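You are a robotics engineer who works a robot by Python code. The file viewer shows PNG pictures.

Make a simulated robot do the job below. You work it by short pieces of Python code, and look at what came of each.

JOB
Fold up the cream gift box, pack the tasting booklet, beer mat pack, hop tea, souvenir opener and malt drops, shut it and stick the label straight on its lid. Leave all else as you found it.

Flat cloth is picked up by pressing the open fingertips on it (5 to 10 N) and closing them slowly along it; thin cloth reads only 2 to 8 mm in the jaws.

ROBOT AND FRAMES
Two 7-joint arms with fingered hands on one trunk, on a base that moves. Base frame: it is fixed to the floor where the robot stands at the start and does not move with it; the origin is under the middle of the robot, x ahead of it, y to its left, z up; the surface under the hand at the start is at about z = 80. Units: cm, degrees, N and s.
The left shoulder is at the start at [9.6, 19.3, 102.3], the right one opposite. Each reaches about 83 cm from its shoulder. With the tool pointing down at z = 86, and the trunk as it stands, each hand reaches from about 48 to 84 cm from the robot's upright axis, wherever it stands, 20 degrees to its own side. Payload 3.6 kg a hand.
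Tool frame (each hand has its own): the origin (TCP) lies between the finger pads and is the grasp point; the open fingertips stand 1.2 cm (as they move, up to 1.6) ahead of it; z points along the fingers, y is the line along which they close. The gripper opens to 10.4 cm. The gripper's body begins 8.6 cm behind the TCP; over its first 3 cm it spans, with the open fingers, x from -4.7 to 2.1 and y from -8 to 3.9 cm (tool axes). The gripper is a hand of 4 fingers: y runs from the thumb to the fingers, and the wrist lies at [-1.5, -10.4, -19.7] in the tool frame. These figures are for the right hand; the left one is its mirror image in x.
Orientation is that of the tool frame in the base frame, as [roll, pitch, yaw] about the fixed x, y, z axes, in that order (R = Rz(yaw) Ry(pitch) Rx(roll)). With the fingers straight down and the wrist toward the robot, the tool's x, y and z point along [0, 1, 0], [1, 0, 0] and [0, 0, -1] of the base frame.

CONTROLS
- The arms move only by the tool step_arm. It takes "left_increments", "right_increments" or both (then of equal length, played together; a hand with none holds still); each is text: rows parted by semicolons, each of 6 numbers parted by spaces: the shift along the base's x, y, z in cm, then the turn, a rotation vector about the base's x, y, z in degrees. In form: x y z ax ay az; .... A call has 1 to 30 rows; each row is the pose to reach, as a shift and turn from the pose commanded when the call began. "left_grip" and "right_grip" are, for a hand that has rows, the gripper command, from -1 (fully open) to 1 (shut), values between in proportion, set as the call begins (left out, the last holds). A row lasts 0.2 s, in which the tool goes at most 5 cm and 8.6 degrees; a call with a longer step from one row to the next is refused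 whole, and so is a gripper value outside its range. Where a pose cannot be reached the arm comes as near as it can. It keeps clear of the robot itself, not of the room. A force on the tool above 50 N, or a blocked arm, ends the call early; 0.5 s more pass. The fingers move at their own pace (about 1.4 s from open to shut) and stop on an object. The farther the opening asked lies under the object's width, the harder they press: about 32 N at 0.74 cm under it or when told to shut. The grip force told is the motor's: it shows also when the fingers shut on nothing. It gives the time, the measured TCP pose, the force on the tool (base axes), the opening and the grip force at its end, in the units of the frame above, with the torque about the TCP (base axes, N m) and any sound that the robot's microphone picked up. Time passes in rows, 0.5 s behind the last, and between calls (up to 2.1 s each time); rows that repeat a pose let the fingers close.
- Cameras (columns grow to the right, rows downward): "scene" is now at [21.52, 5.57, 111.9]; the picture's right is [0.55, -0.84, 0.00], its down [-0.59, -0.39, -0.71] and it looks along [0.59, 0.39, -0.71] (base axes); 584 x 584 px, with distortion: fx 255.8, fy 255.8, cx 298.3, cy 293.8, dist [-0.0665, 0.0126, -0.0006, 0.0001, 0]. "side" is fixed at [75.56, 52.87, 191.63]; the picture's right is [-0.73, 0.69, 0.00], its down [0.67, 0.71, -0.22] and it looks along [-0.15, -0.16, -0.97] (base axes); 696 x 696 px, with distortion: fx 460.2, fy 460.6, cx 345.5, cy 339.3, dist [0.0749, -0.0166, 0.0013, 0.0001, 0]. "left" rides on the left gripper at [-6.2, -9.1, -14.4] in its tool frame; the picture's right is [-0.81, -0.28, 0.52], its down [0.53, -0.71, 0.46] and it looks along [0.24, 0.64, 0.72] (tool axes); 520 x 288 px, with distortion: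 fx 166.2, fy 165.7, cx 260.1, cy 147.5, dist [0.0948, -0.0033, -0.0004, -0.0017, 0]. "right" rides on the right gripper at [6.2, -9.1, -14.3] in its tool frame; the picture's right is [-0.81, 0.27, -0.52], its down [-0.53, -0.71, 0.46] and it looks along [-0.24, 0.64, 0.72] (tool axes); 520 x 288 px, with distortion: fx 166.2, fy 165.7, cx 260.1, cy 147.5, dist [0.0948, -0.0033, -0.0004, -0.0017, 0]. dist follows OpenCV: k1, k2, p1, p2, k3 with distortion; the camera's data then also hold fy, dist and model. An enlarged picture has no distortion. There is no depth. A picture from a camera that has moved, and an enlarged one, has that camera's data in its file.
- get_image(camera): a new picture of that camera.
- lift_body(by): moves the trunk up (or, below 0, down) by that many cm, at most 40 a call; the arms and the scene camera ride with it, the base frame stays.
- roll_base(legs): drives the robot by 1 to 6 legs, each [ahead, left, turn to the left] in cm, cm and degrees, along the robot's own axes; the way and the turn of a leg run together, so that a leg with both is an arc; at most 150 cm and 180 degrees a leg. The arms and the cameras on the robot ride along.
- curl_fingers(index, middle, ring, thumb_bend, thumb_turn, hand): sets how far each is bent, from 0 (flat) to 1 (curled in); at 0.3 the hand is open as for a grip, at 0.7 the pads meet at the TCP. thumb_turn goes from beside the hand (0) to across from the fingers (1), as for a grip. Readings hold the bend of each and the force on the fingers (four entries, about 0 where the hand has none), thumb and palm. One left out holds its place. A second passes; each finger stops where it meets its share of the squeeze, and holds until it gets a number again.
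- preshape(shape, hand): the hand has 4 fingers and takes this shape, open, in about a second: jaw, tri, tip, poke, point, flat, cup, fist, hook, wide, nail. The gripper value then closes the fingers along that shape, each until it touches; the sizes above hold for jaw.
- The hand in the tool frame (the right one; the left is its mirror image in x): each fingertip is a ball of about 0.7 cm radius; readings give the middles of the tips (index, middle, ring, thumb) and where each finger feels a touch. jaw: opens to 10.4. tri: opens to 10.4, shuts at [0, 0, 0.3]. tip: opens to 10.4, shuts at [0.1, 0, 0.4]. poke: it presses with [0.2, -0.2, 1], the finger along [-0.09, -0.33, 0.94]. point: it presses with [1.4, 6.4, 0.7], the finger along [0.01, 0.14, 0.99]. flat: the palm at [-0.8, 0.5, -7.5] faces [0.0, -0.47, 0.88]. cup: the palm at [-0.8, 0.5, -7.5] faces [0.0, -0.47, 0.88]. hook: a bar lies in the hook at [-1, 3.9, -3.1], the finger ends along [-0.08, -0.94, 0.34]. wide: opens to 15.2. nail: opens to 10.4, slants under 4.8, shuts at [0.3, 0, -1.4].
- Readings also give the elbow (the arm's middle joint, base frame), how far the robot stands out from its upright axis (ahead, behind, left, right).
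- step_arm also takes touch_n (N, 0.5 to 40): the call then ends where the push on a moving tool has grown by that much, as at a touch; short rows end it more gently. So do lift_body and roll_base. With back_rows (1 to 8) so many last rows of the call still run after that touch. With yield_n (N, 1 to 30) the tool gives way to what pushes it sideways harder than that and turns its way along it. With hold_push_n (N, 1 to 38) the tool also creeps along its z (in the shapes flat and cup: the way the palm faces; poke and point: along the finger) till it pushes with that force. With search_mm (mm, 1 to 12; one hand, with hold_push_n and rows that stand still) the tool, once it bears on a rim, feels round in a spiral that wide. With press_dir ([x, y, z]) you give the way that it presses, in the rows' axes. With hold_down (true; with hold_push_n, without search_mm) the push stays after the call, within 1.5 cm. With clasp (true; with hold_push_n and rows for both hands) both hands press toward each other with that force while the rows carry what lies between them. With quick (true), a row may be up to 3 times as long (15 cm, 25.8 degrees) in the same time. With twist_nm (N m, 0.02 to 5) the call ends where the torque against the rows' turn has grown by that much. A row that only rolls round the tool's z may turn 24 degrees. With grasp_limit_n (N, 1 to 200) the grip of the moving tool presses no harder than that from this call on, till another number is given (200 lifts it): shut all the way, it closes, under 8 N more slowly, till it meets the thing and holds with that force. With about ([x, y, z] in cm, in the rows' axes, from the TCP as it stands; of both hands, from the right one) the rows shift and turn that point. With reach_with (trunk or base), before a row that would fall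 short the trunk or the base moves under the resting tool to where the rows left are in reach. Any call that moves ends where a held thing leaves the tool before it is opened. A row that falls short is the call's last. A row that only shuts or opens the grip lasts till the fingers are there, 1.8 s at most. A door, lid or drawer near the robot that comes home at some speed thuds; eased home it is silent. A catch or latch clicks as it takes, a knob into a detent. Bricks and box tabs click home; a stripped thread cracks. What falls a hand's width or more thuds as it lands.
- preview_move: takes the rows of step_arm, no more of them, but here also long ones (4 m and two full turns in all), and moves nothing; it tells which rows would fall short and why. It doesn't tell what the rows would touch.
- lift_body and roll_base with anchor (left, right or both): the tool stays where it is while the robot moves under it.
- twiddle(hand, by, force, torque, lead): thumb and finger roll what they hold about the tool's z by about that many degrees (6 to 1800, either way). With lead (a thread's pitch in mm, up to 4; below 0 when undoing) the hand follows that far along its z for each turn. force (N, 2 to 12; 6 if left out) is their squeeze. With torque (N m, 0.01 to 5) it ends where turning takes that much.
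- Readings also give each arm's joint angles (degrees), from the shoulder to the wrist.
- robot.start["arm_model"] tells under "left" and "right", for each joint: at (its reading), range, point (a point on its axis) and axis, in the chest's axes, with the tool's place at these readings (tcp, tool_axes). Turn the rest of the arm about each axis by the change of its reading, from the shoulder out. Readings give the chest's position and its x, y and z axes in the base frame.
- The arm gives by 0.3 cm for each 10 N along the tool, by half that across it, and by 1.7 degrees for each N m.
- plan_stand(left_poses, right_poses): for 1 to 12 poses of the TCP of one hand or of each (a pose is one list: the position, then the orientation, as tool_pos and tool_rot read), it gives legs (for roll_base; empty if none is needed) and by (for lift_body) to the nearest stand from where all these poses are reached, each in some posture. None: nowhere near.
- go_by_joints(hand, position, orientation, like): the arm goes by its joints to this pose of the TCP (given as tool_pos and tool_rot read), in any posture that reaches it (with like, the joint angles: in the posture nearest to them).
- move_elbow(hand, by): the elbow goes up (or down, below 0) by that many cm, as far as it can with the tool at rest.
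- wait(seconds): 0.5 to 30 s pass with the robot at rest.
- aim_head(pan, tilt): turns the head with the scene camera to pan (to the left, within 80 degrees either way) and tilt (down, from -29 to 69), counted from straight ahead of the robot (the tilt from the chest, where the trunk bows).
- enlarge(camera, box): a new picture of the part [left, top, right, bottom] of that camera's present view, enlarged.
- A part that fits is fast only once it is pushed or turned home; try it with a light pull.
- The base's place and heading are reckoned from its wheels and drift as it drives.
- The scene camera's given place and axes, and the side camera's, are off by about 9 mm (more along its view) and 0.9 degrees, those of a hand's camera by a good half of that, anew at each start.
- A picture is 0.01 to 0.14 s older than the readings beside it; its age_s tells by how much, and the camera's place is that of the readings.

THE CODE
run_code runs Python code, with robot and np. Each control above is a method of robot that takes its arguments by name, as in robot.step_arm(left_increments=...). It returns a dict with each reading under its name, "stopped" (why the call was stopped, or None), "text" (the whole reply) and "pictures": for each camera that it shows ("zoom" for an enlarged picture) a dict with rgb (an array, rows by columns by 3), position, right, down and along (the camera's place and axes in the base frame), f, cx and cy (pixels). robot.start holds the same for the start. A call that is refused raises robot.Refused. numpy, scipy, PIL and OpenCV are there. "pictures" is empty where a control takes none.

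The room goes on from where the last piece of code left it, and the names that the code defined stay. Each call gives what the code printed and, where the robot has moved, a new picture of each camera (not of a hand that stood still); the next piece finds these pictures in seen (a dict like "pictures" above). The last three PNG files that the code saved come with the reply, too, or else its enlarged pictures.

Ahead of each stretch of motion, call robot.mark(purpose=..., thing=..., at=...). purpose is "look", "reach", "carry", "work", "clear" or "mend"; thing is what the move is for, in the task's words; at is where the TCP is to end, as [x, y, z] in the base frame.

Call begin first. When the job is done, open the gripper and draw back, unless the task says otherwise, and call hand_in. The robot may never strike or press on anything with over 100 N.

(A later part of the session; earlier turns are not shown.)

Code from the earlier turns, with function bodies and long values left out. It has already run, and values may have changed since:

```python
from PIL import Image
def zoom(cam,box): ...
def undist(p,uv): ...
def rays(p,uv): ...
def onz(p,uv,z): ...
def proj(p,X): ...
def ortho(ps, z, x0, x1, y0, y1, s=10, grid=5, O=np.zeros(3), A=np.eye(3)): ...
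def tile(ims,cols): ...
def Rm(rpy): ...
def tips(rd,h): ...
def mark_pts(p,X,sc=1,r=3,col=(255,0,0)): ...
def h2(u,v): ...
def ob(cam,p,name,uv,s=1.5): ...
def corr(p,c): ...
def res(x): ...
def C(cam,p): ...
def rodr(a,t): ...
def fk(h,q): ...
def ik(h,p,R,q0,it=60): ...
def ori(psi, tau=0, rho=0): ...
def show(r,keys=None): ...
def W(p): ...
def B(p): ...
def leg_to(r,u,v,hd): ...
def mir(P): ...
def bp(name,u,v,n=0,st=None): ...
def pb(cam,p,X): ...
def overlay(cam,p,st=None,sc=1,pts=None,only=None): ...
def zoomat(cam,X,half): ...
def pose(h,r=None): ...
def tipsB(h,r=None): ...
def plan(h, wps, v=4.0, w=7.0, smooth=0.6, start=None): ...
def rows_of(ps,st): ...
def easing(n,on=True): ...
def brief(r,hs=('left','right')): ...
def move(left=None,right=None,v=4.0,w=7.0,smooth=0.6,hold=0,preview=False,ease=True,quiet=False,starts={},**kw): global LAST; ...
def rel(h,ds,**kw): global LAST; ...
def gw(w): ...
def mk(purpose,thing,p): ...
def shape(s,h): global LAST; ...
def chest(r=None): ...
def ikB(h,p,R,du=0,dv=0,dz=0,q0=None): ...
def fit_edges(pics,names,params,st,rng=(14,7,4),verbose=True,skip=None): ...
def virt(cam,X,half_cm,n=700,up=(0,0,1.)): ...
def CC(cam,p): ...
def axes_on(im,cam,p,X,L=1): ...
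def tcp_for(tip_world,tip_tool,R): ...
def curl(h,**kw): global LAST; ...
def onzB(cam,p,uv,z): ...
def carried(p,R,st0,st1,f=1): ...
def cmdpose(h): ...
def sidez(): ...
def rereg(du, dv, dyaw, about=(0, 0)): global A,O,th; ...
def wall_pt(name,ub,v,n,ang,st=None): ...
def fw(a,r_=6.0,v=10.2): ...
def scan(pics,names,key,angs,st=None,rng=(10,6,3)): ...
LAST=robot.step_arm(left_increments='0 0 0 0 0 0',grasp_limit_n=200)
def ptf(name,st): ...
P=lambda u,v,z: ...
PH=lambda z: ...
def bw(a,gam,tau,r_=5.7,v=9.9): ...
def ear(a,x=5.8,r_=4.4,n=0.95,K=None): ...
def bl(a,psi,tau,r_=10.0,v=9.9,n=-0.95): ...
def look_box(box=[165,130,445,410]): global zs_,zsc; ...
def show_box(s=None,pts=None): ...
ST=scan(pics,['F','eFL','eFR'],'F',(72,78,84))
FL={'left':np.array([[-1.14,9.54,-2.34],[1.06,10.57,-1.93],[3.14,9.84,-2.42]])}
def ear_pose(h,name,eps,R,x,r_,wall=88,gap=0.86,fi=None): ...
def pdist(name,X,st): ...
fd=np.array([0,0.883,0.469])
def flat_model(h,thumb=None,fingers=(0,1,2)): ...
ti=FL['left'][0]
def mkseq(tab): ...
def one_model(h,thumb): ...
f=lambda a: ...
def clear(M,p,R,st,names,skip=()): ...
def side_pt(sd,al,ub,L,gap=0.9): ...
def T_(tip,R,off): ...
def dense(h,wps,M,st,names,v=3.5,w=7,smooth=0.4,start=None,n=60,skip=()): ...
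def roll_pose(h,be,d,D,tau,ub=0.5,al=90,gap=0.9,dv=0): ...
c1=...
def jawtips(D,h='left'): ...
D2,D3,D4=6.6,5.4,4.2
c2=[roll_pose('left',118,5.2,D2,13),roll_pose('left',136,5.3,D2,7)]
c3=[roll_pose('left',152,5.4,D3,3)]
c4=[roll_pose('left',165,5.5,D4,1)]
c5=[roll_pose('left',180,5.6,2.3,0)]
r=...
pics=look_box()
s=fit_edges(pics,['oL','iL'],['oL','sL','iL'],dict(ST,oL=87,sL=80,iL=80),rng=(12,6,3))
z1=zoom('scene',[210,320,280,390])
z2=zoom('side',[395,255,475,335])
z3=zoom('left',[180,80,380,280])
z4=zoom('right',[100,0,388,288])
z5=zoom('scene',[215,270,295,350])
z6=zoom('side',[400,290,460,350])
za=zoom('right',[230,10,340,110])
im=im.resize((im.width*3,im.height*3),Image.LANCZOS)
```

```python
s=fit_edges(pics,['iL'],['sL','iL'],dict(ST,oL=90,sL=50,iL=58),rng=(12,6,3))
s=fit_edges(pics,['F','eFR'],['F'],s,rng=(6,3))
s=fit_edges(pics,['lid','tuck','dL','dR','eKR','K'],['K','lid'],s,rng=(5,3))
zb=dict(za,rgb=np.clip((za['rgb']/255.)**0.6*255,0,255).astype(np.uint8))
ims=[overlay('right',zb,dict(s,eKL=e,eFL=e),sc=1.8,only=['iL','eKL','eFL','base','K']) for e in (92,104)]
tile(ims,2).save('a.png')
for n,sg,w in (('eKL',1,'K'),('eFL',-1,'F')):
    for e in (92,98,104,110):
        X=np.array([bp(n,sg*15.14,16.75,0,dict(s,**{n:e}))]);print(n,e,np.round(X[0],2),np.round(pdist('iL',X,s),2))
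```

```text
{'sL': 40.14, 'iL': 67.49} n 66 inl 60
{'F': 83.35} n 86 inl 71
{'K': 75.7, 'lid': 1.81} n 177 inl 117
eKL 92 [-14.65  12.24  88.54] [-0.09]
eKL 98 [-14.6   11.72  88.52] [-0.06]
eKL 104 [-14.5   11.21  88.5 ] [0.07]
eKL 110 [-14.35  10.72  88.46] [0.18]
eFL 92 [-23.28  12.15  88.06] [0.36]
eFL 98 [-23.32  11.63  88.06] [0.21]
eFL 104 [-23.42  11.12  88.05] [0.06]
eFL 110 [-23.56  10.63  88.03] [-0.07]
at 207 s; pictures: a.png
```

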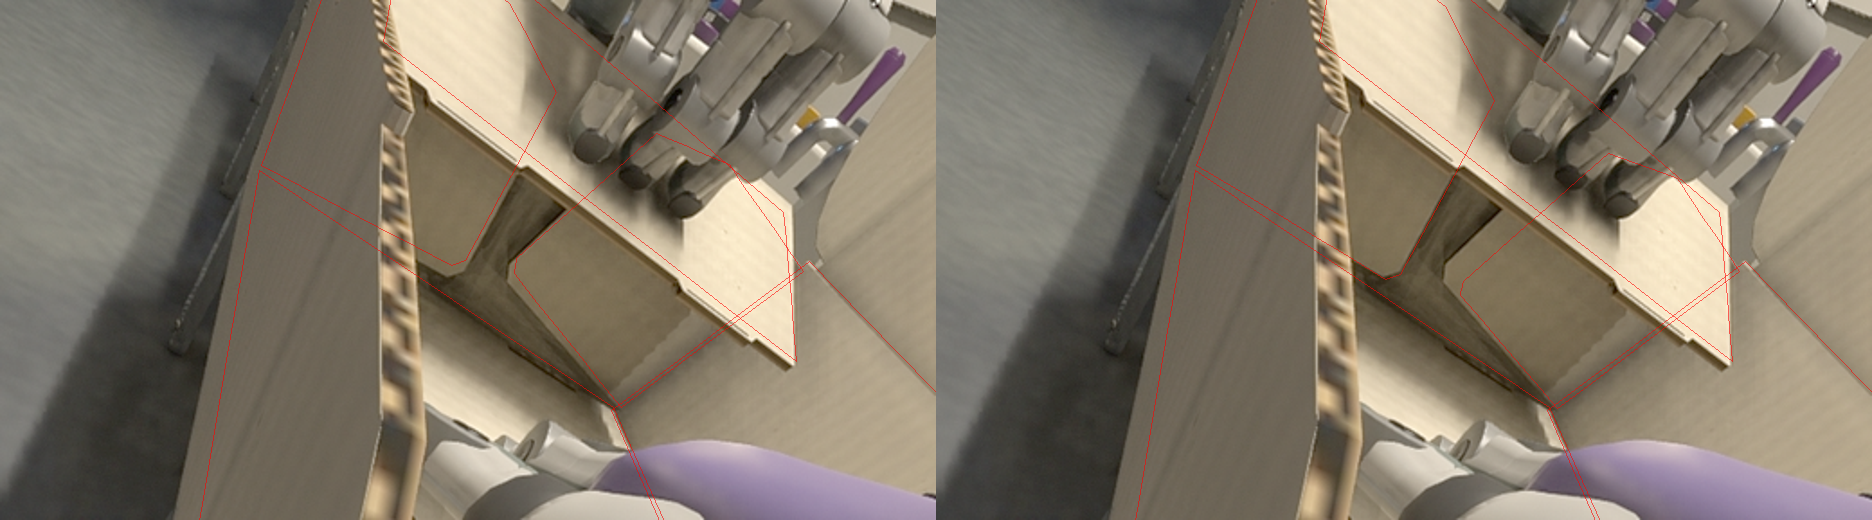

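```python
ST.update(K=s['K'],lid=s['lid'],F=s['F'])
def jaw_model(h,tips,straight=()):
    P,N=flat_model(h,np.array(tips[3],float),fingers=straight);P=list(P)
    for k in range(3):
        if k in straight: continue
        kn=FL[h][k]-fd*9;tip=np.array(tips[k],float);c=tip-kn;L=np.linalg.norm(c);a=np.arccos(min(L/8.6,1));an=np.arctan2(c[2],c[1])-a
        mid=kn+np.array([c[0]/2,4.3*np.cos(an),4.3*np.sin(an)])
        for t in np.linspace(0,1,4):
            P.append(np.r_[kn+(mid-kn)*t,1.0]);N.append('c%d'%k);P.append(np.r_[mid+(tip-mid)*t,1.0-0.27*t]);N.append('c%d'%k if t<1 else 't%d'%k)
    return np.array(P),N
MJ=jaw_model('left',[[-0.6,3.3,.45],[1.15,3.3,.45],[2.7,3.3,0],[0,-3.3,.35]],straight=(0,))
S1=dict(ST,oL=60,sL=22,iL=25)
back=[c1[5],c1[3],c1[2],(c1[1][0]+[0,1,0],c1[1][1]),(np.array([-18.0,27.5,86.5]),ori(-92,15))]
Rk=ori(-97,10)
go=[T_([-10.5,19.0,87.8],ori(-95,12),ti),T_([-7.6,17.0,87.0],Rk,ti),T_([-7.9,9.3,86.6],Rk,ti)]
push=[T_([-11.1,9.3,86.8],Rk,ti)]
dense('left',go,MJ,S1,['oL','iL','dL','lid','K','table'],start=back[-1])
print(clear(MJ,*push[0],dict(S1,K=91),['oL','iL','dL','lid','K','table']))
r=move(left=back+go+push,preview=True,starts={'left':c2[-1]})
```

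```text
{'oL': (1.6, 'f0_0', 0.42), 'iL': (1.4, 'f0_0', 0.39), 'dL': (1.0, 'palm', 1.0), 'lid': (1.1, 'f0_2', 0.97), 'K': (1.1, 'f0_2', 0.95), 'table': (0.8, 'thumb', 0.93)}
{'oL': '1.5 f0_7', 'iL': '0.6 f0_7', 'dL': '0.1 f0_3', 'lid': '0.1 f0_3', 'K': '-0.2 f0_0', 'table': '1.0 thumb'}
15 rows: every row is in reach
left fingertips at the last pose, as now bent (base frame): [[43.2, 50.1, 82.8], [44.7, 50.7, 83.0], [46.3, 51.3, 83.1], [41.8, 56.9, 81.7]]
at 207 s; pictures: scene, side
```

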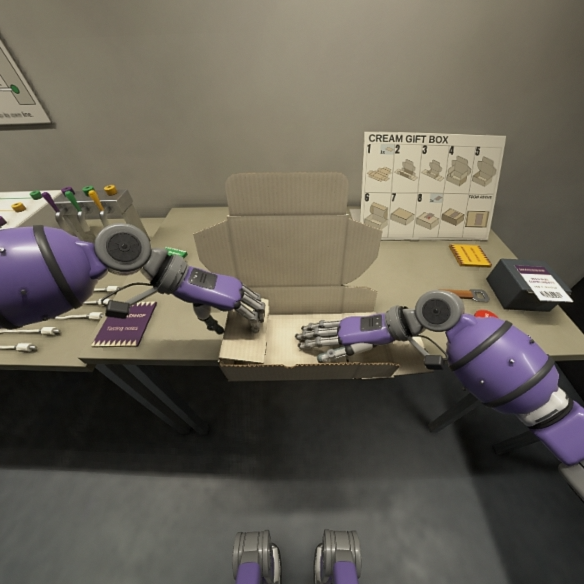

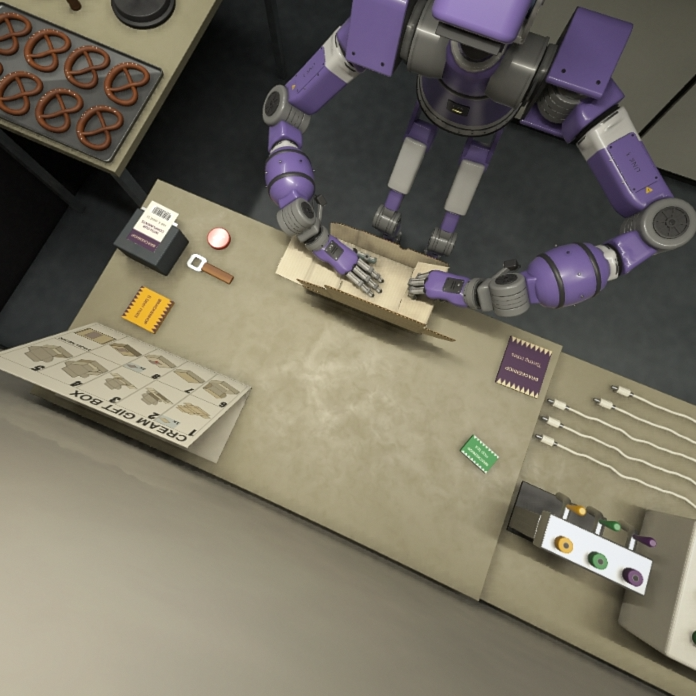

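```python
fj=jawtips(6.6)[0]
back=[T_([-18.95,7.3,89.3],ori(-89.4,17),fj),T_([-18.95,10.3,91.8],ori(-89.4,24),fj),T_([-18.95,13.8,92.4],ori(-89.4,26),fj),T_([-18.5,18.5,91.0],ori(-90,22),fj),(np.array([-17.5,27.5,86.5]),ori(-92,15))]
mk('mend','back wall of the gift box',push[0][0])
r=move(left=back,v=2.5,smooth=0.3,starts={'left':c2[-1]})
pics=look_box()
s=fit_edges(pics,['oL','iL'],['oL','sL','iL'],dict(ST,oL=62,sL=22,iL=38),rng=(25,12,6,3))
s=fit_edges(pics,['lid','tuck','dL','dR','eKR','K'],['K','lid'],s,rng=(5,3))
show_box(s)
```

```text
left p [-17.46  27.65  86.25] y [-0.03 -0.96  0.26] z [-0.02 -0.26 -0.97] F [ 0.  -1.2 -0.1] w 5.15 g 0.0 ff [0.1, 0.1, 0.1, 0.0, 0.0, 0.0] q [96, 66, -79, 79, -44, 74, 87]
right p [-21.09 -10.95  76.9 ] y [0.21 0.96 0.18] z [ 0.    0.18 -0.98] F [-0.6  0.3 19.7] w 9.59 g 0.0 ff [0.0, 19.4, 0.4, 0.0, 0.0, 0.0] q [49, 41, -32, 104, 81, -66, -50]
  | right_touch: [-, [-1.06, 10.59, -1.55], [-3.29, 9.67, -1.78], -] | left joints allow a turn about the tool's z of: [280.0, -60.0]
{'oL': 64.27, 'sL': 12.31, 'iL': 65.19} n 89 inl 84
{'K': 75.92, 'lid': 2.19} n 199 inl 157
at 210 s; pictures: scene, left, side, a.png
```

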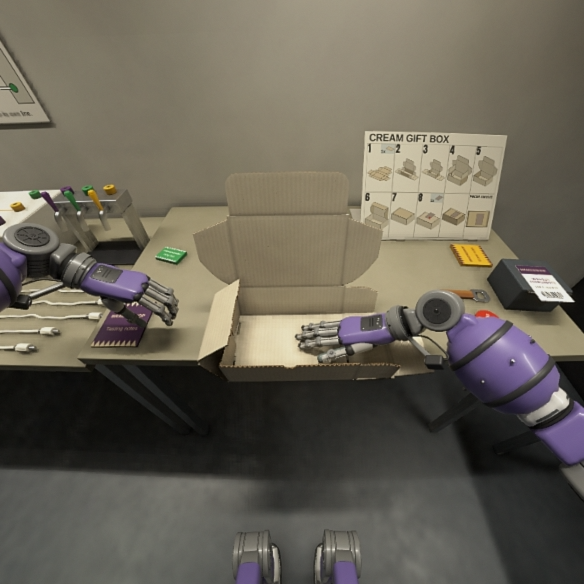

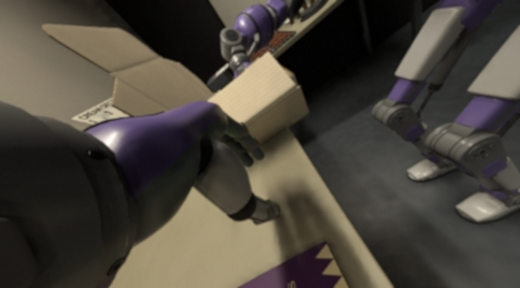

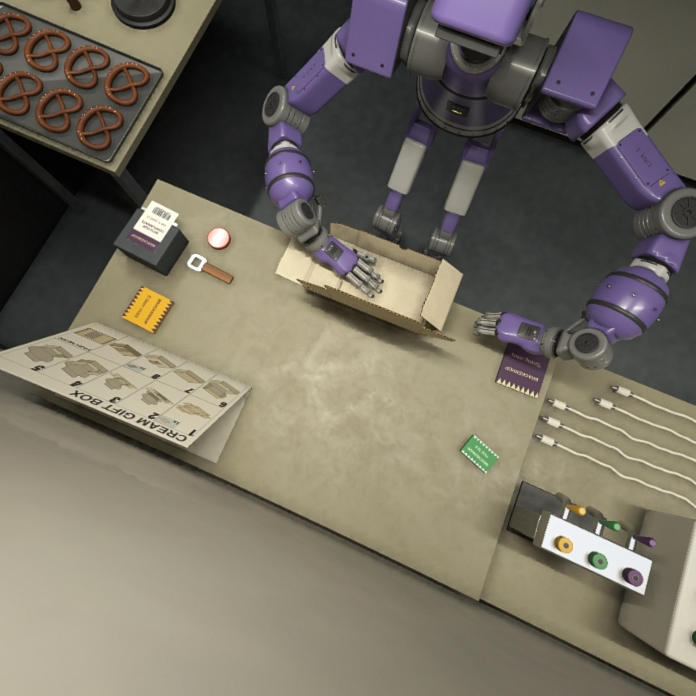

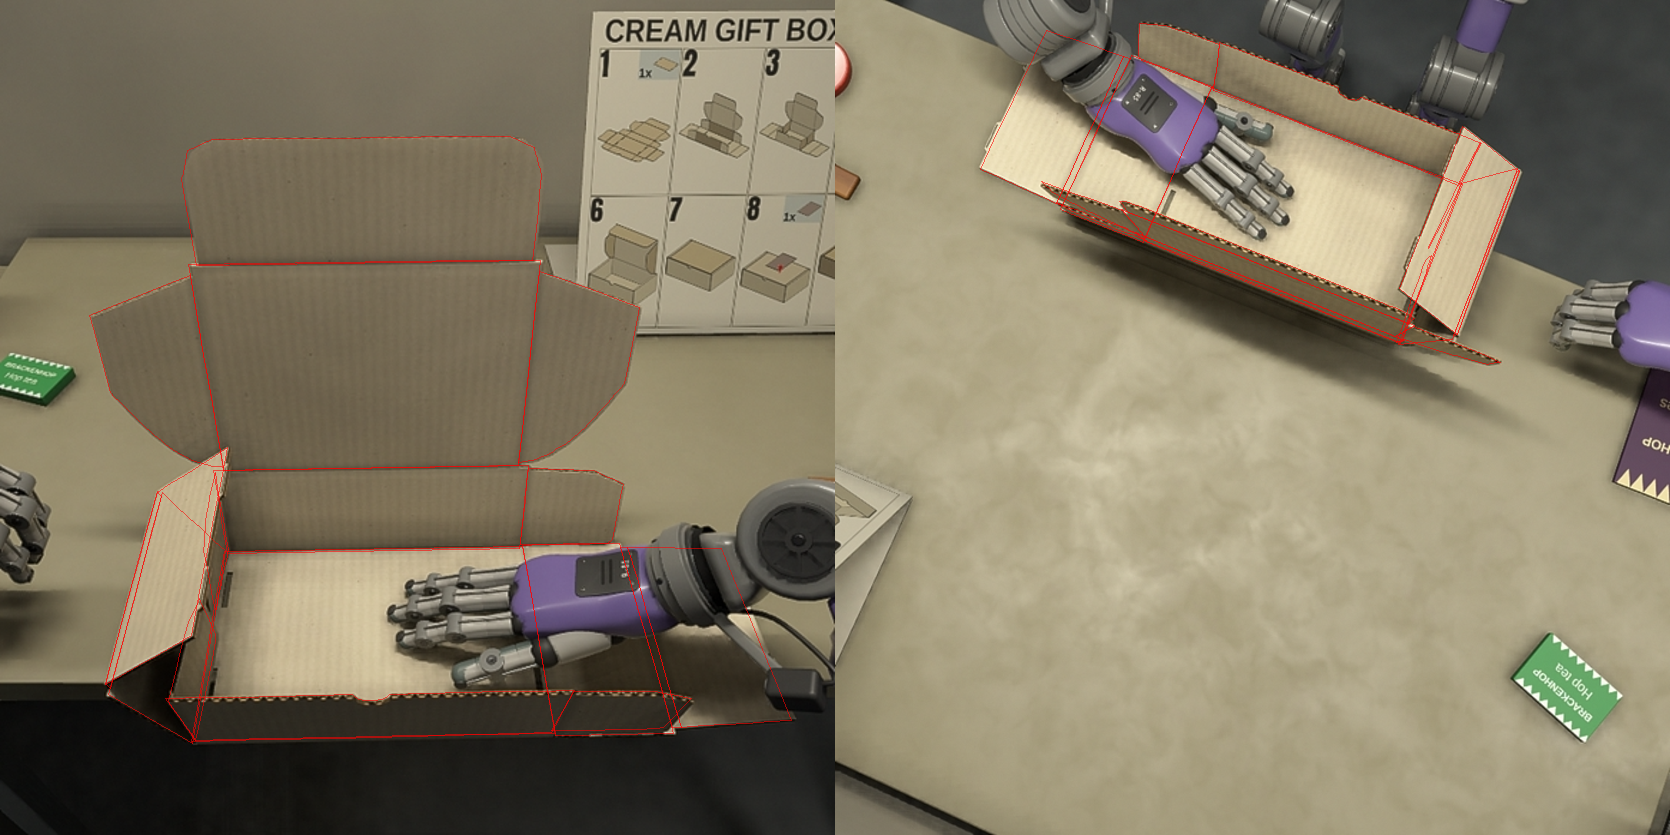

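```python
S1=dict(s)
dense('left',go,MJ,S1,['oL','iL','dL','lid','K','table'])
curl('left',index=0)
r=move(left=go,v=3.0,smooth=0.4)
print(LAST['left_fingertips'])
if not r.get('stopped'): r=move(left=push,v=0.9,touch_n=7)
print(tipsB('left')[0])
pics=look_box()
s=fit_edges(pics,['lid','tuck','dL','dR','eKR','K'],['K','lid'],dict(S1,K=89,lid=2),rng=(15,8,3))
show_box(s)
```

```text
{'oL': (2.0, 'f0_0', 0.41), 'iL': (1.8, 'f0_0', 0.39), 'dL': (1.1, 'f0_3', 0.98), 'lid': (1.1, 'f0_2', 0.98), 'K': (1.1, 'f0_2', 0.98), 'table': (0.8, 'thumb', 0.93)}
left [[-1.08, 8.52, -1.37], [1.11, 3.33, 0.36], [2.71, 3.29, 0.02], [0.03, -3.34, 0.29]] [0.08, 0.5, 0.5, 0.47, 1.0]
left p [-5.67 18.03 82.57] y [-0.12 -0.98  0.17] z [-0.02 -0.16 -0.99] F [ 0.1 -0.8 -0.4] w 12.07 g 0.0 ff [0.0, 0.0, 0.1, 0.0, 0.0, 0.1] q [102, 31, -82, 40, -52, 81, 82]
right p [-21.09 -10.93  76.93] y [0.21 0.96 0.18] z [ 0.    0.18 -0.98] F [-0.6  0.1 20. ] w 9.59 g 0.1 ff [0.1, 19.8, 0.5, 0.0, 0.0, 0.0] q [49, 41, -32, 104, 81, -66, -50]
  | right_touch: [-, [-1.07, 10.48, -1.58], [-3.35, 9.62, -1.82], -] | left joints allow a turn about the tool's z of: [10.0, -60.0]
[[-1.19, 9.78, -2.62], [1.11, 3.33, 0.36], [2.71, 3.29, 0.02], [0.03, -3.34, 0.29]]
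left p [-8.84 18.08 82.92] y [-0.12 -0.98  0.17] z [-0.02 -0.17 -0.99] F [ 2.9  0.1 -2.3] w 12.6 g 1.4 ff [3.4, 0.0, 0.0, 0.0, 0.1, 0.0] q [102, 41, -85, 59, -50, 73, 88]
right p [-21.07 -10.95  76.9 ] y [0.2  0.96 0.18] z [ 0.    0.18 -0.98] F [-1.9 -0.3 20.5] w 9.59 g 0.0 ff [0.0, 19.7, 0.4, 0.0, 0.0, 0.0] q [49, 41, -32, 104, 81, -66, -50]
  | left_touch: [[-1.71, 10.12, -3.44], -, -, -] | right_touch: [-, [-1.06, 10.6, -1.55], [-3.27, 9.71, -1.88], -] | left joints allow a turn about the tool's z of: [40.0, -50.0]
[-11.05431656   8.73123925  87.82477203]
{'K': 88.41, 'lid': 4.87} n 211 inl 158
at 215 s; pictures: scene, left, side, a.png
```

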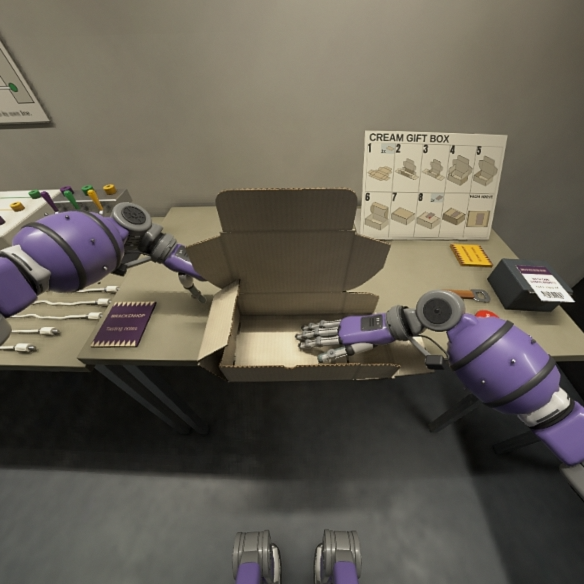

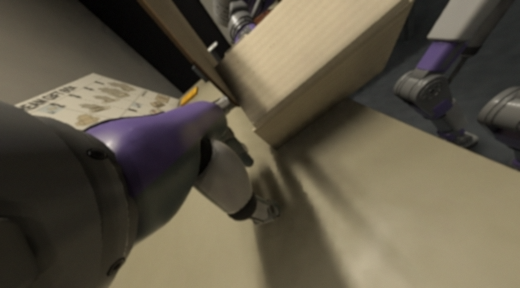

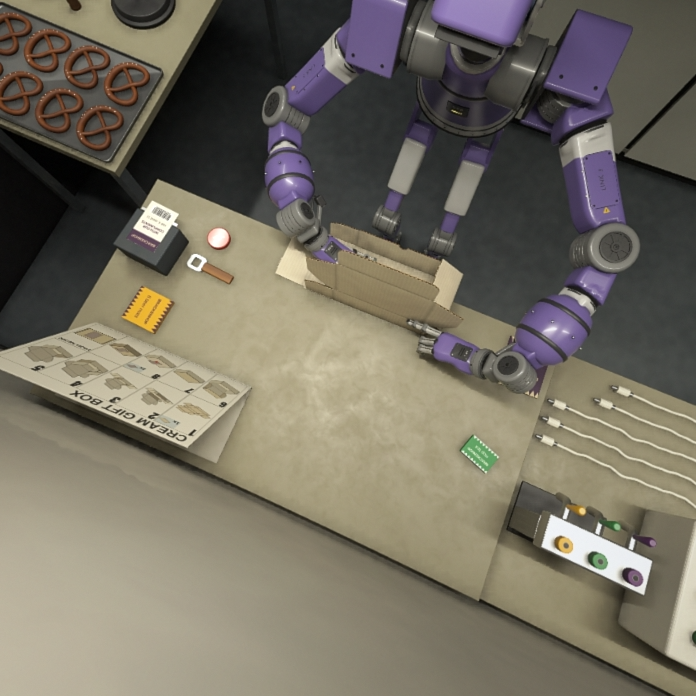

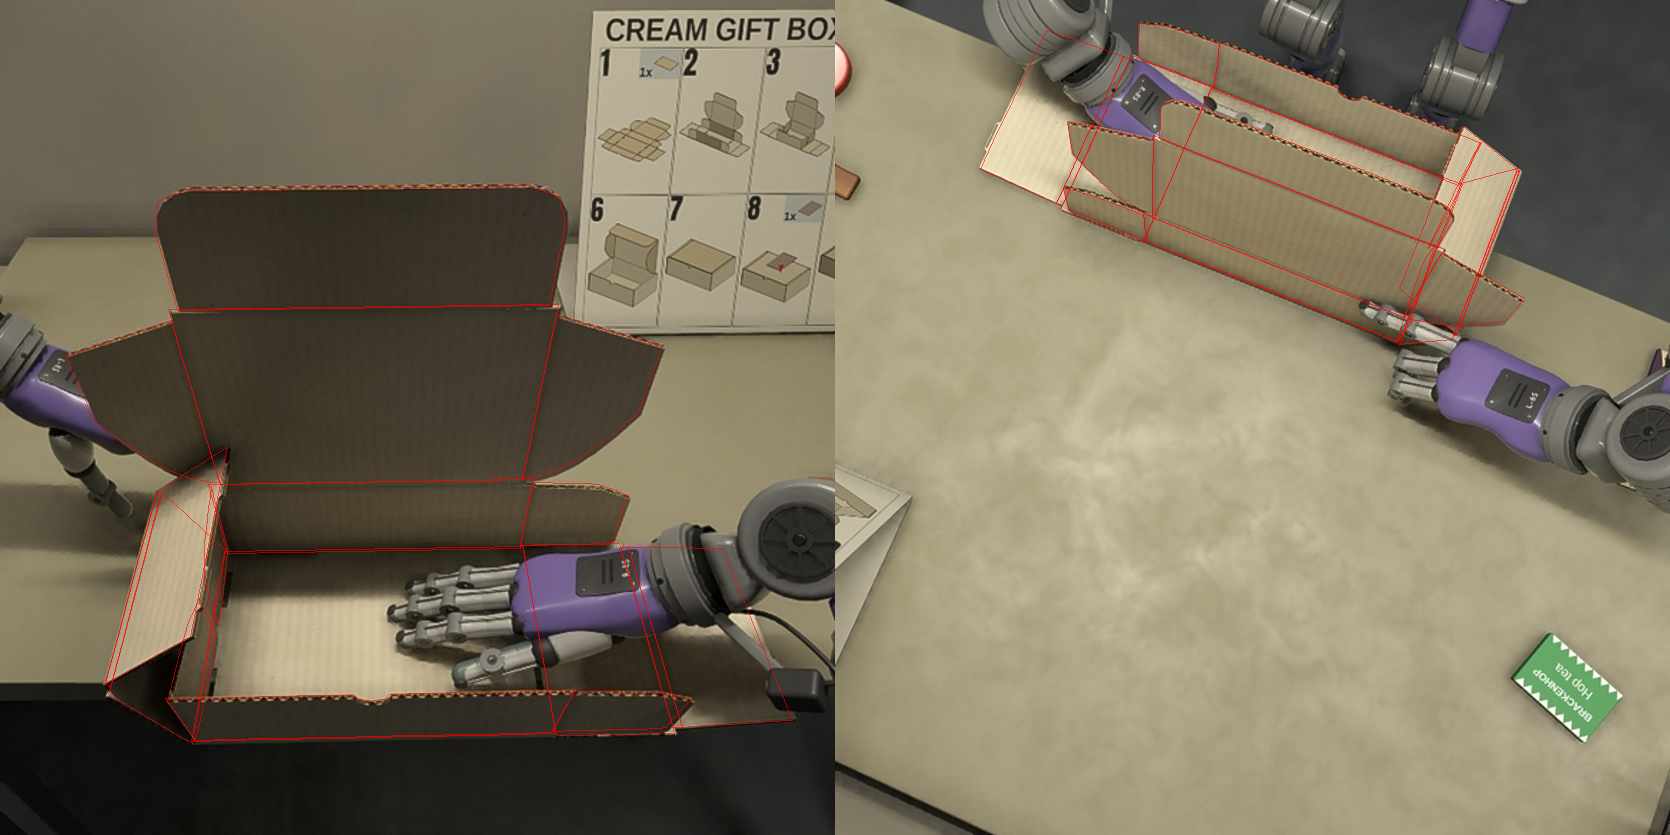

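```python
r=rel('left',[(-0.4,0,0)])
pics=look_box()
s=fit_edges(pics,['lid','tuck','dL','dR','eKR','K'],['K','lid'],dict(S1,K=90,lid=5),rng=(15,8,3))
r=move(left=[T_([-9.0,10.5,87.0],Rk,ti)],v=1.2)
pics=look_box()
s=fit_edges(pics,['lid','tuck','dL','dR','eKR','K'],['K','lid'],dict(S1,K=87,lid=3),rng=(20,15,8,3))
show_box(s)
```

```text
left p [-9.09 17.83 83.19] y [-0.1  -0.98  0.19] z [-0.02 -0.18 -0.98] F [ 5.3 -2.4  2.1] w 11.22 g 2.6 ff [4.8, 0.0, 0.0, 0.0, 0.1, 0.1] q [102, 42, -85, 60, -49, 72, 89]
  | left_touch: [[-1.57, 9.34, -1.81], -, -, -] | right_touch: [-, [-1.1, 10.52, -1.48], [-3.38, 9.59, -1.76], -] | left joints allow a turn about the tool's z of: [50.0, -50.0]
{'K': 88.21, 'lid': 5.12} n 212 inl 158
left p [-6.91 19.54 82.66] y [-0.13 -0.98  0.17] z [-0.02 -0.17 -0.99] F [ 0.2 -0.4 -0.8] w 11.9 g 0.1 ff [0.0, 0.0, 0.1, 0.0, 0.1, 0.0] q [102, 36, -84, 45, -49, 80, 82]
right p [-21.11 -10.95  76.91] y [0.21 0.96 0.18] z [ 0.    0.18 -0.98] F [-1.6  0.9 20. ] w 9.59 g 0.1 ff [0.0, 20.1, 0.2, 0.0, 0.0, 0.0] q [49, 41, -32, 104, 81, -66, -50]
  | right_touch: [-, [-1.06, 10.56, -1.61], -, -] | left joints allow a turn about the tool's z of: [20.0, -60.0]
{'K': 87.01, 'lid': 4.36} n 214 inl 171
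at 218 s; pictures: scene, left, side, a.png
```

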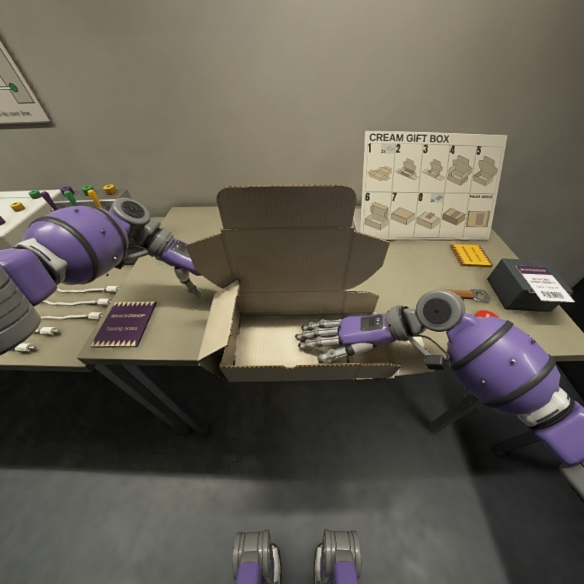

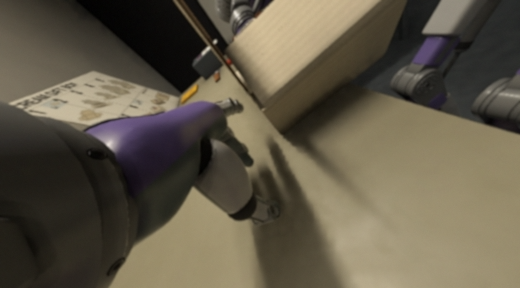

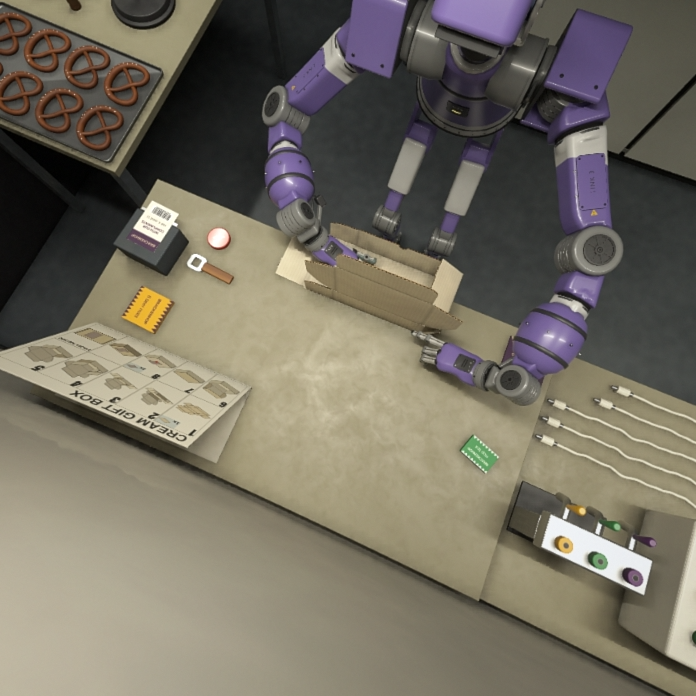

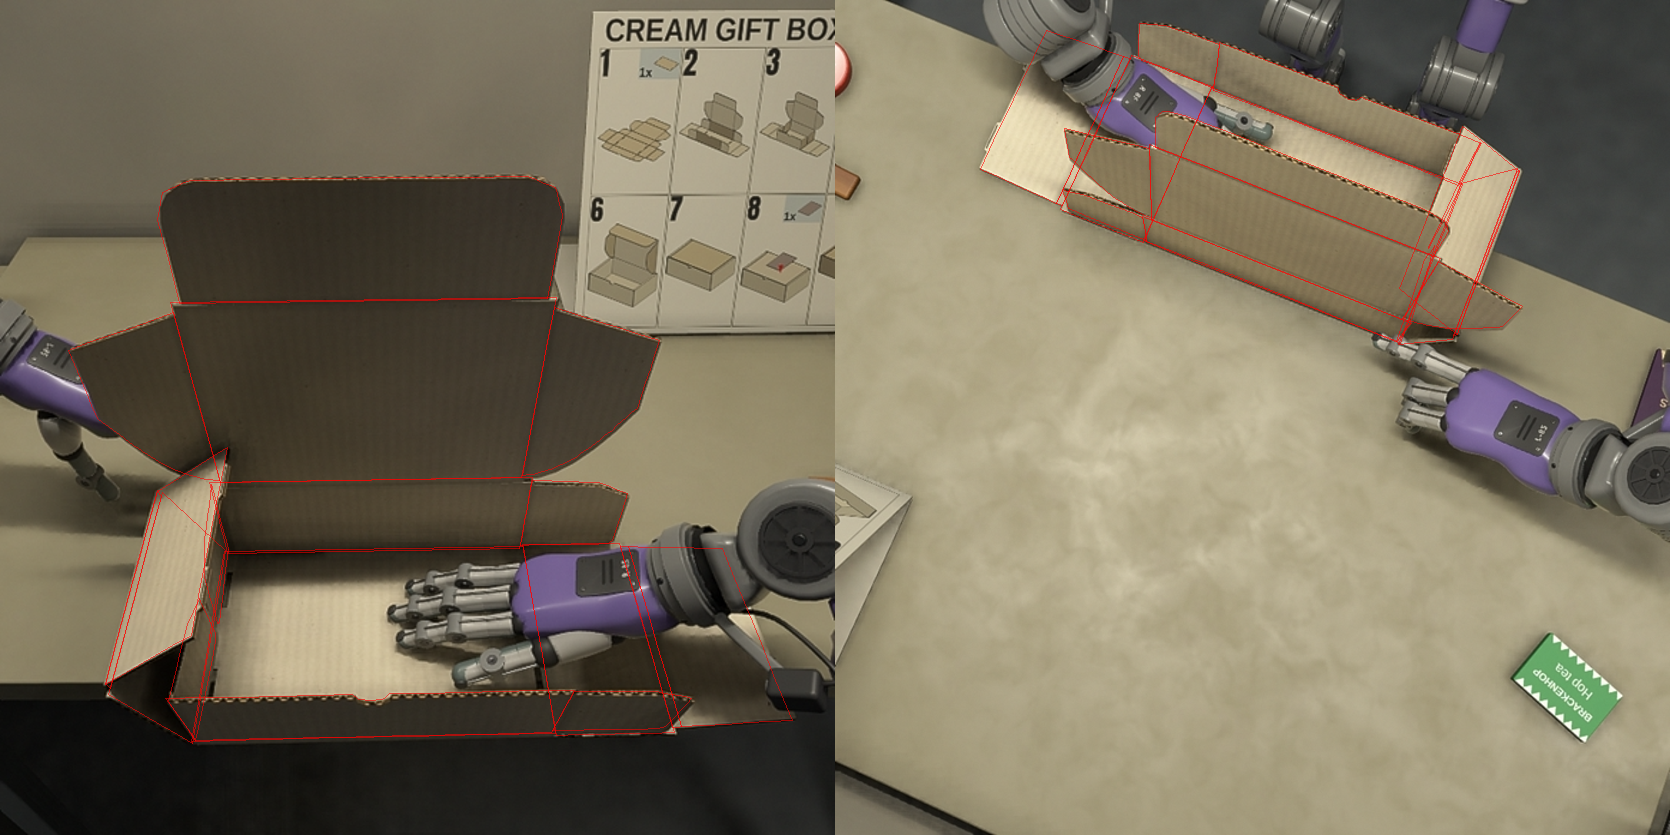

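```python
ST.update(K=s['K'],lid=s['lid']);S1.update(K=s['K'],lid=s['lid'])
D=7.6;fj,tj=jawtips(D);Y=-90+ST['yaw']
ret=[T_([-8.3,18.5,88.0],ori(-96,13),ti),T_([-12.5,27.5,86.0],ori(-92,24),tj),T_([-19.5,23.5,86.3],ori(Y,35),tj)]
up=[T_([-20.1,19.0,86.4],ori(Y,37),tj),T_([-20.1,13.45,86.2],ori(Y,35),tj),roll_pose('left',88,5.6,D,23),roll_pose('left',104,5.5,D,17)]
MJ2=jaw_model('left',[[-0.6,3.8,.45],[1.15,3.8,.45],[2.7,3.8,0],[0,-3.8,.35]])
dense('left',ret,MJ2,S1,['oL','iL','dL','lid','K','table'])
r=move(left=ret+up+c2,preview=True)
if 'every row is in reach' in r['text']:
    mk('reach','left side wall of the gift box',ret[-1][0])
    r=move(left=ret,v=3.0,smooth=0.4,left_grip=gw(D-1.45))
    mk('work','left side wall of the gift box',c5[-1][0])
    r=move(left=up,v=1.6,w=6,smooth=0.3)
    print(np.round(tipsB('left'),2).tolist())
    r=move(left=c2,v=0.8,w=5,smooth=0.3,left_grip=gw(D2-1.45),touch_n=9,starts={'left':up[-1]})
    print(np.round(tipsB('left'),2).tolist())
    pics=look_box()
    s=fit_edges(pics,['oL','iL'],['oL','sL','iL'],dict(ST,oL=88,sL=60,iL=70),rng=(12,6,3));show_box(s)
```

```text
88 tip [-18.95   6.63  89.67] thumb [-20.12  13.62  86.79] tcp [-20.08  10.26  88.61] outer 13.38
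104 tip [-18.95   6.58  88.06] thumb [-20.12  13.83  85.92] tcp [-20.09  10.31  87.39] outer 13.38
{'oL': (2.1, 'c0', 0.0), 'iL': (1.8, 't0', 1.0), 'dL': (0.7, 'c2', 0.78), 'lid': (3.8, 'c0', 0.0), 'K': (3.2, 'c0', 0.0), 'table': (0.7, 'thumb', 0.0)}
14 rows: every row is in reach
left fingertips at the last pose, as now bent (base frame): [[37.9, 33.6, 88.9], [37.6, 40.0, 85.3], [39.0, 40.6, 85.7], [33.9, 45.6, 84.6]]
left p [-19.66  20.55  88.97] y [ 0.   -0.82  0.57] z [ 0.01 -0.57 -0.82] F [ 0.3  0.2 -0.4] w 6.13 g 0.1 ff [0.0, 0.0, 0.0, 0.1, 0.0, 0.1] q [85, 68, -72, 88, -26, 67, 81]
right p [-21.12 -10.95  76.91] y [0.21 0.96 0.18] z [ 0.    0.18 -0.98] F [-1.7  0.5 20.4] w 9.59 g 0.0 ff [0.0, 20.3, 0.1, 0.1, 0.0, 0.0] q [49, 41, -32, 104, 81, -66, -50]
  | right_touch: [-, [-1.17, 10.55, -1.6], -, -] | left joints allow a turn about the tool's z of: [270.0, -60.0]
left p [-19.99  10.22  87.21] y [ 0.01 -0.96  0.29] z [-0.   -0.29 -0.96] F [0.2 0.6 1.3] w 6.15 g 0.2 ff [0.1, 0.9, 0.1, 0.0, 0.0, 0.0] q [100, 59, -87, 104, -53, 47, 112]
right p [-21.11 -10.94  76.91] y [0.21 0.96 0.18] z [ 0.    0.18 -0.98] F [-1.   0.3 20.4] w 9.59 g 0.0 ff [0.0, 20.4, 0.1, 0.0, 0.0, 0.0] q [49, 41, -32, 104, 81, -66, -50]
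  | left_touch: [-, [1.34, 3.7, 1.24], -, -] | right_touch: [-, [-1.16, 10.57, -1.6], -, -] | left joints allow a turn about the tool's z of: [320.0, -30.0]
[[-20.5, 6.45, 87.94], [-18.8, 6.51, 87.96], [-17.28, 6.62, 88.33], [-20.08, 13.91, 85.78]]
left p [-20.02  10.98  84.97] y [ 0.01 -0.99  0.12] z [ 0.   -0.12 -0.99] F [-0.7  0.4  2.8] w 4.31 g 2.9 ff [1.2, 0.3, 0.5, 0.0, 3.2, 0.0] q [105, 57, -93, 106, -65, 47, 123]
right p [-21.1  -10.93  76.93] y [0.21 0.96 0.18] z [ 0.    0.18 -0.98] F [-0.7  0.5 20.4] w 9.59 g 0.0 ff [0.0, 19.4, 1.0, 0.0, 0.0, 0.1] q [49, 41, -32, 104, 81, -66, -50]
  | left_touch: [[-0.6, 2.31, 0.84], [1.11, 2.55, 0.79], [2.68, 2.2, 0.44], [-0.04, -2.13, 0.3]] | right_touch: [-, [-1.08, 10.51, -1.56], [-3.28, 9.58, -1.87], -] | left joints allow a turn about the tool's z of: [320.0, -20.0]
[[-20.56, 8.1, 84.96], [-18.81, 7.95, 84.89], [-17.28, 8.31, 85.22], [-20.04, 13.62, 84.31]]
{'oL': 90.84, 'sL': -5.89, 'iL': 136.88} n 65 inl 53
at 224 s; pictures: scene, left, side, a.png
```

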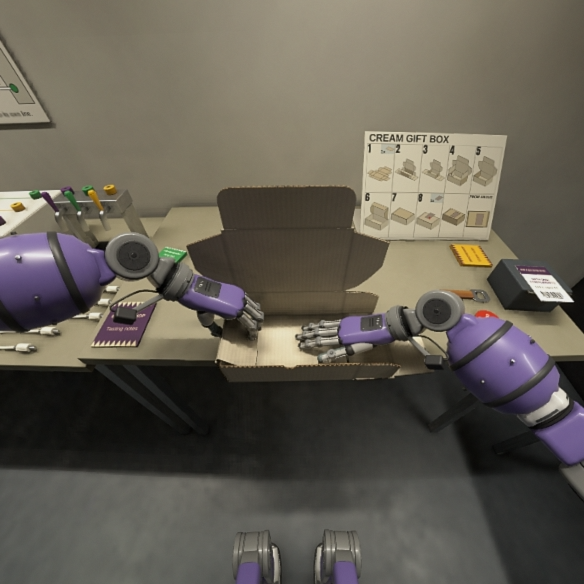

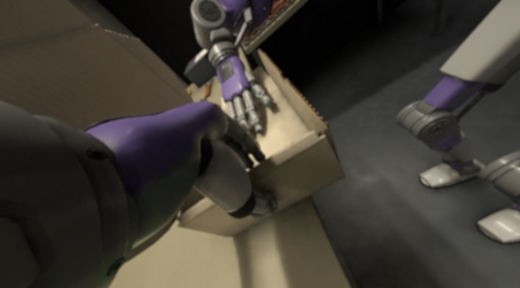

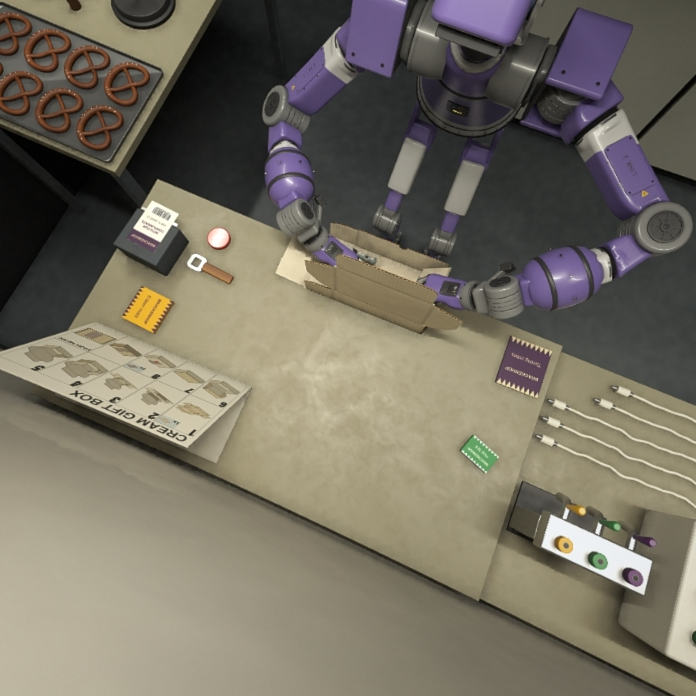

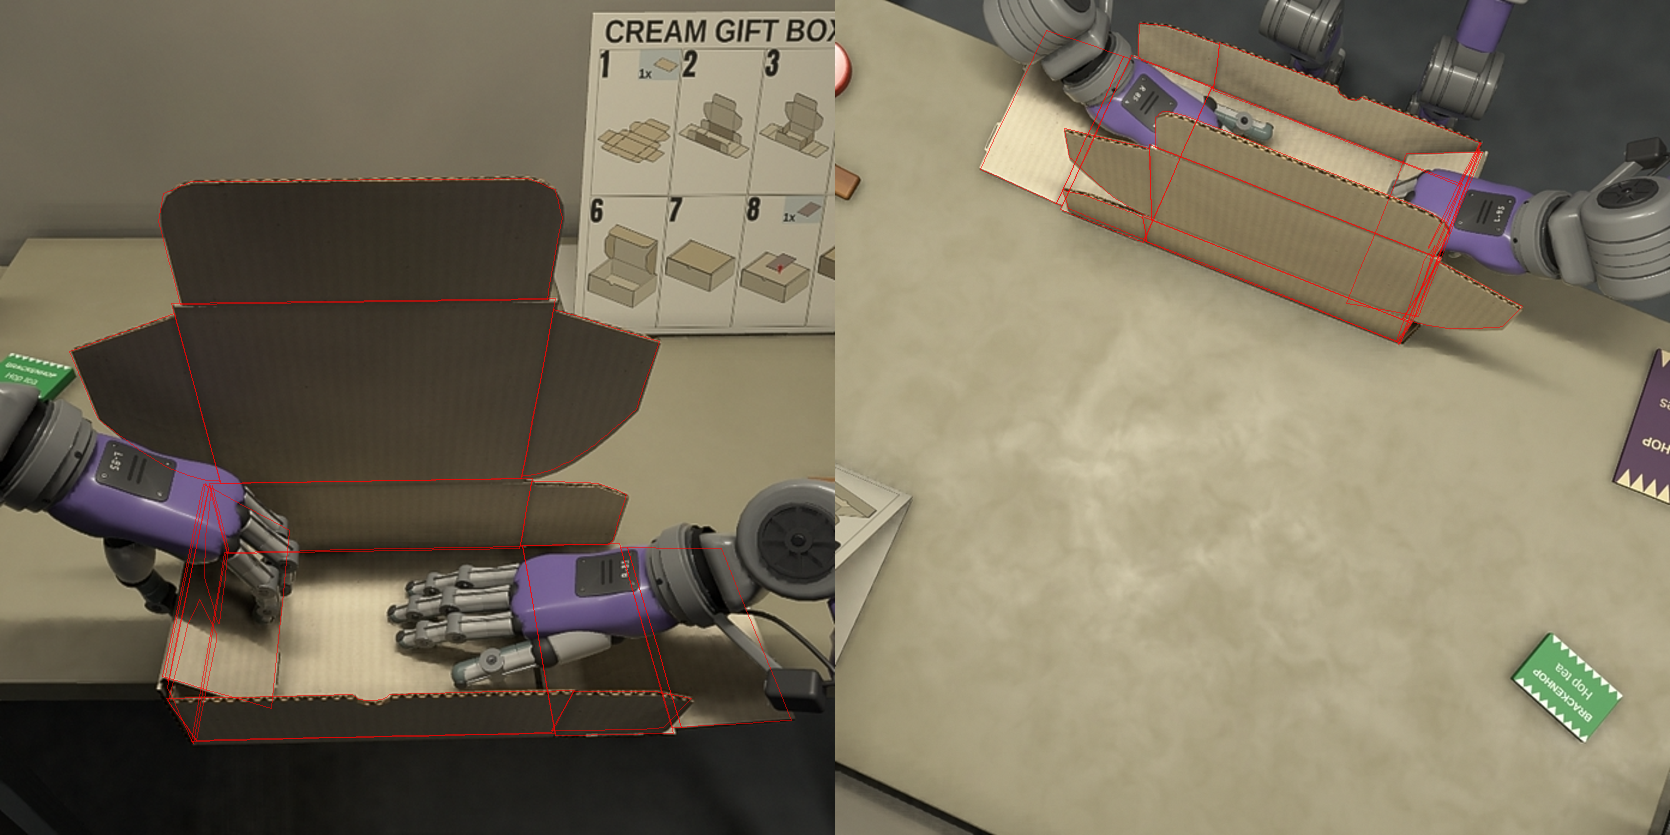

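```python
prev=c2[-1]
for c,D_ in ((c3,D3),(c4,D4)):
    r=move(left=c,v=0.7,w=5,smooth=0.3,left_grip=gw(D_-1.45),touch_n=10,starts={'left':prev});prev=c[-1]
    print(np.round(tipsB('left'),2).tolist(),[l for l in r['text'].split('\n') if 'sound' in l or 'click' in l])
    if r.get('stopped'): break
pics=look_box()
z1=zoom('scene',[205,310,285,390]);z2=zoom('side',[400,255,470,325]);za=zoom('right',[230,10,340,110])
tile([Image.fromarray(z1['rgb']),Image.fromarray(z2['rgb']).resize((584,584)),Image.fromarray(np.clip((za['rgb']/255.)**0.6*255,0,255).astype(np.uint8)).resize((1050,584),Image.LANCZOS).crop((330,0,914,584))],3).save('a.png')
```

```text
left p [-20.01  11.35  84.19] y [ 0.01 -1.    0.06] z [ 0.   -0.06 -1.  ] F [ 0.7 -0.5  1.5] w 3.51 g 2.2 ff [1.2, 0.4, 0.1, 0.1, 0.2, 0.0] q [106, 56, -95, 106, -70, 48, 127]
right p [-21.   -10.81  77.05] y [0.21 0.96 0.18] z [ 0.    0.18 -0.98] F [-0.2  0.5 20.3] w 9.59 g 0.1 ff [0.1, 18.4, 1.9, 0.1, 0.0, 0.0] q [49, 41, -32, 104, 81, -66, -50]
  | left_touch: [[-0.57, 2.0, 0.52], [1.03, 2.04, 0.68], -, -] | right_touch: [-, [-1.1, 10.56, -1.58], [-3.24, 9.62, -1.77], -] | left joints allow a turn about the tool's z of: [320.0, -20.0]
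[[-20.62, 8.81, 83.94], [-18.88, 8.8, 83.9], [-17.28, 8.95, 84.36], [-20.06, 13.52, 83.95]] []
left p [-19.99  11.97  83.52] y [ 0.01 -1.    0.01] z [ 0.   -0.01 -1.  ] F [-1.8  5.6  5.5] w 2.2 g 7.2 ff [3.6, 0.6, 0.1, 0.0, 10.3, 0.0] q [107, 56, -96, 106, -72, 49, 129]
right p [-21.04 -10.83  77.02] y [0.21 0.96 0.18] z [ 0.    0.18 -0.98] F [-0.9 -0.6 20.4] w 9.59 g 0.0 ff [0.0, 19.7, 0.3, 0.0, 0.0, 0.1] q [49, 41, -32, 104, 81, -66, -50]
  | left_touch: [[-0.56, 1.02, 0.41], [1.12, 0.98, 0.28], -, [-0.12, -0.73, 0.01]] | right_touch: [-, [-1.11, 10.52, -1.61], -, -] | left joints allow a turn about the tool's z of: [320.0, -20.0]
[[-20.64, 10.49, 83.25], [-18.85, 10.43, 83.41], [-17.26, 10.05, 83.68], [-20.11, 13.21, 83.41]] []
at 226 s; pictures: scene, left, side, a.png
```

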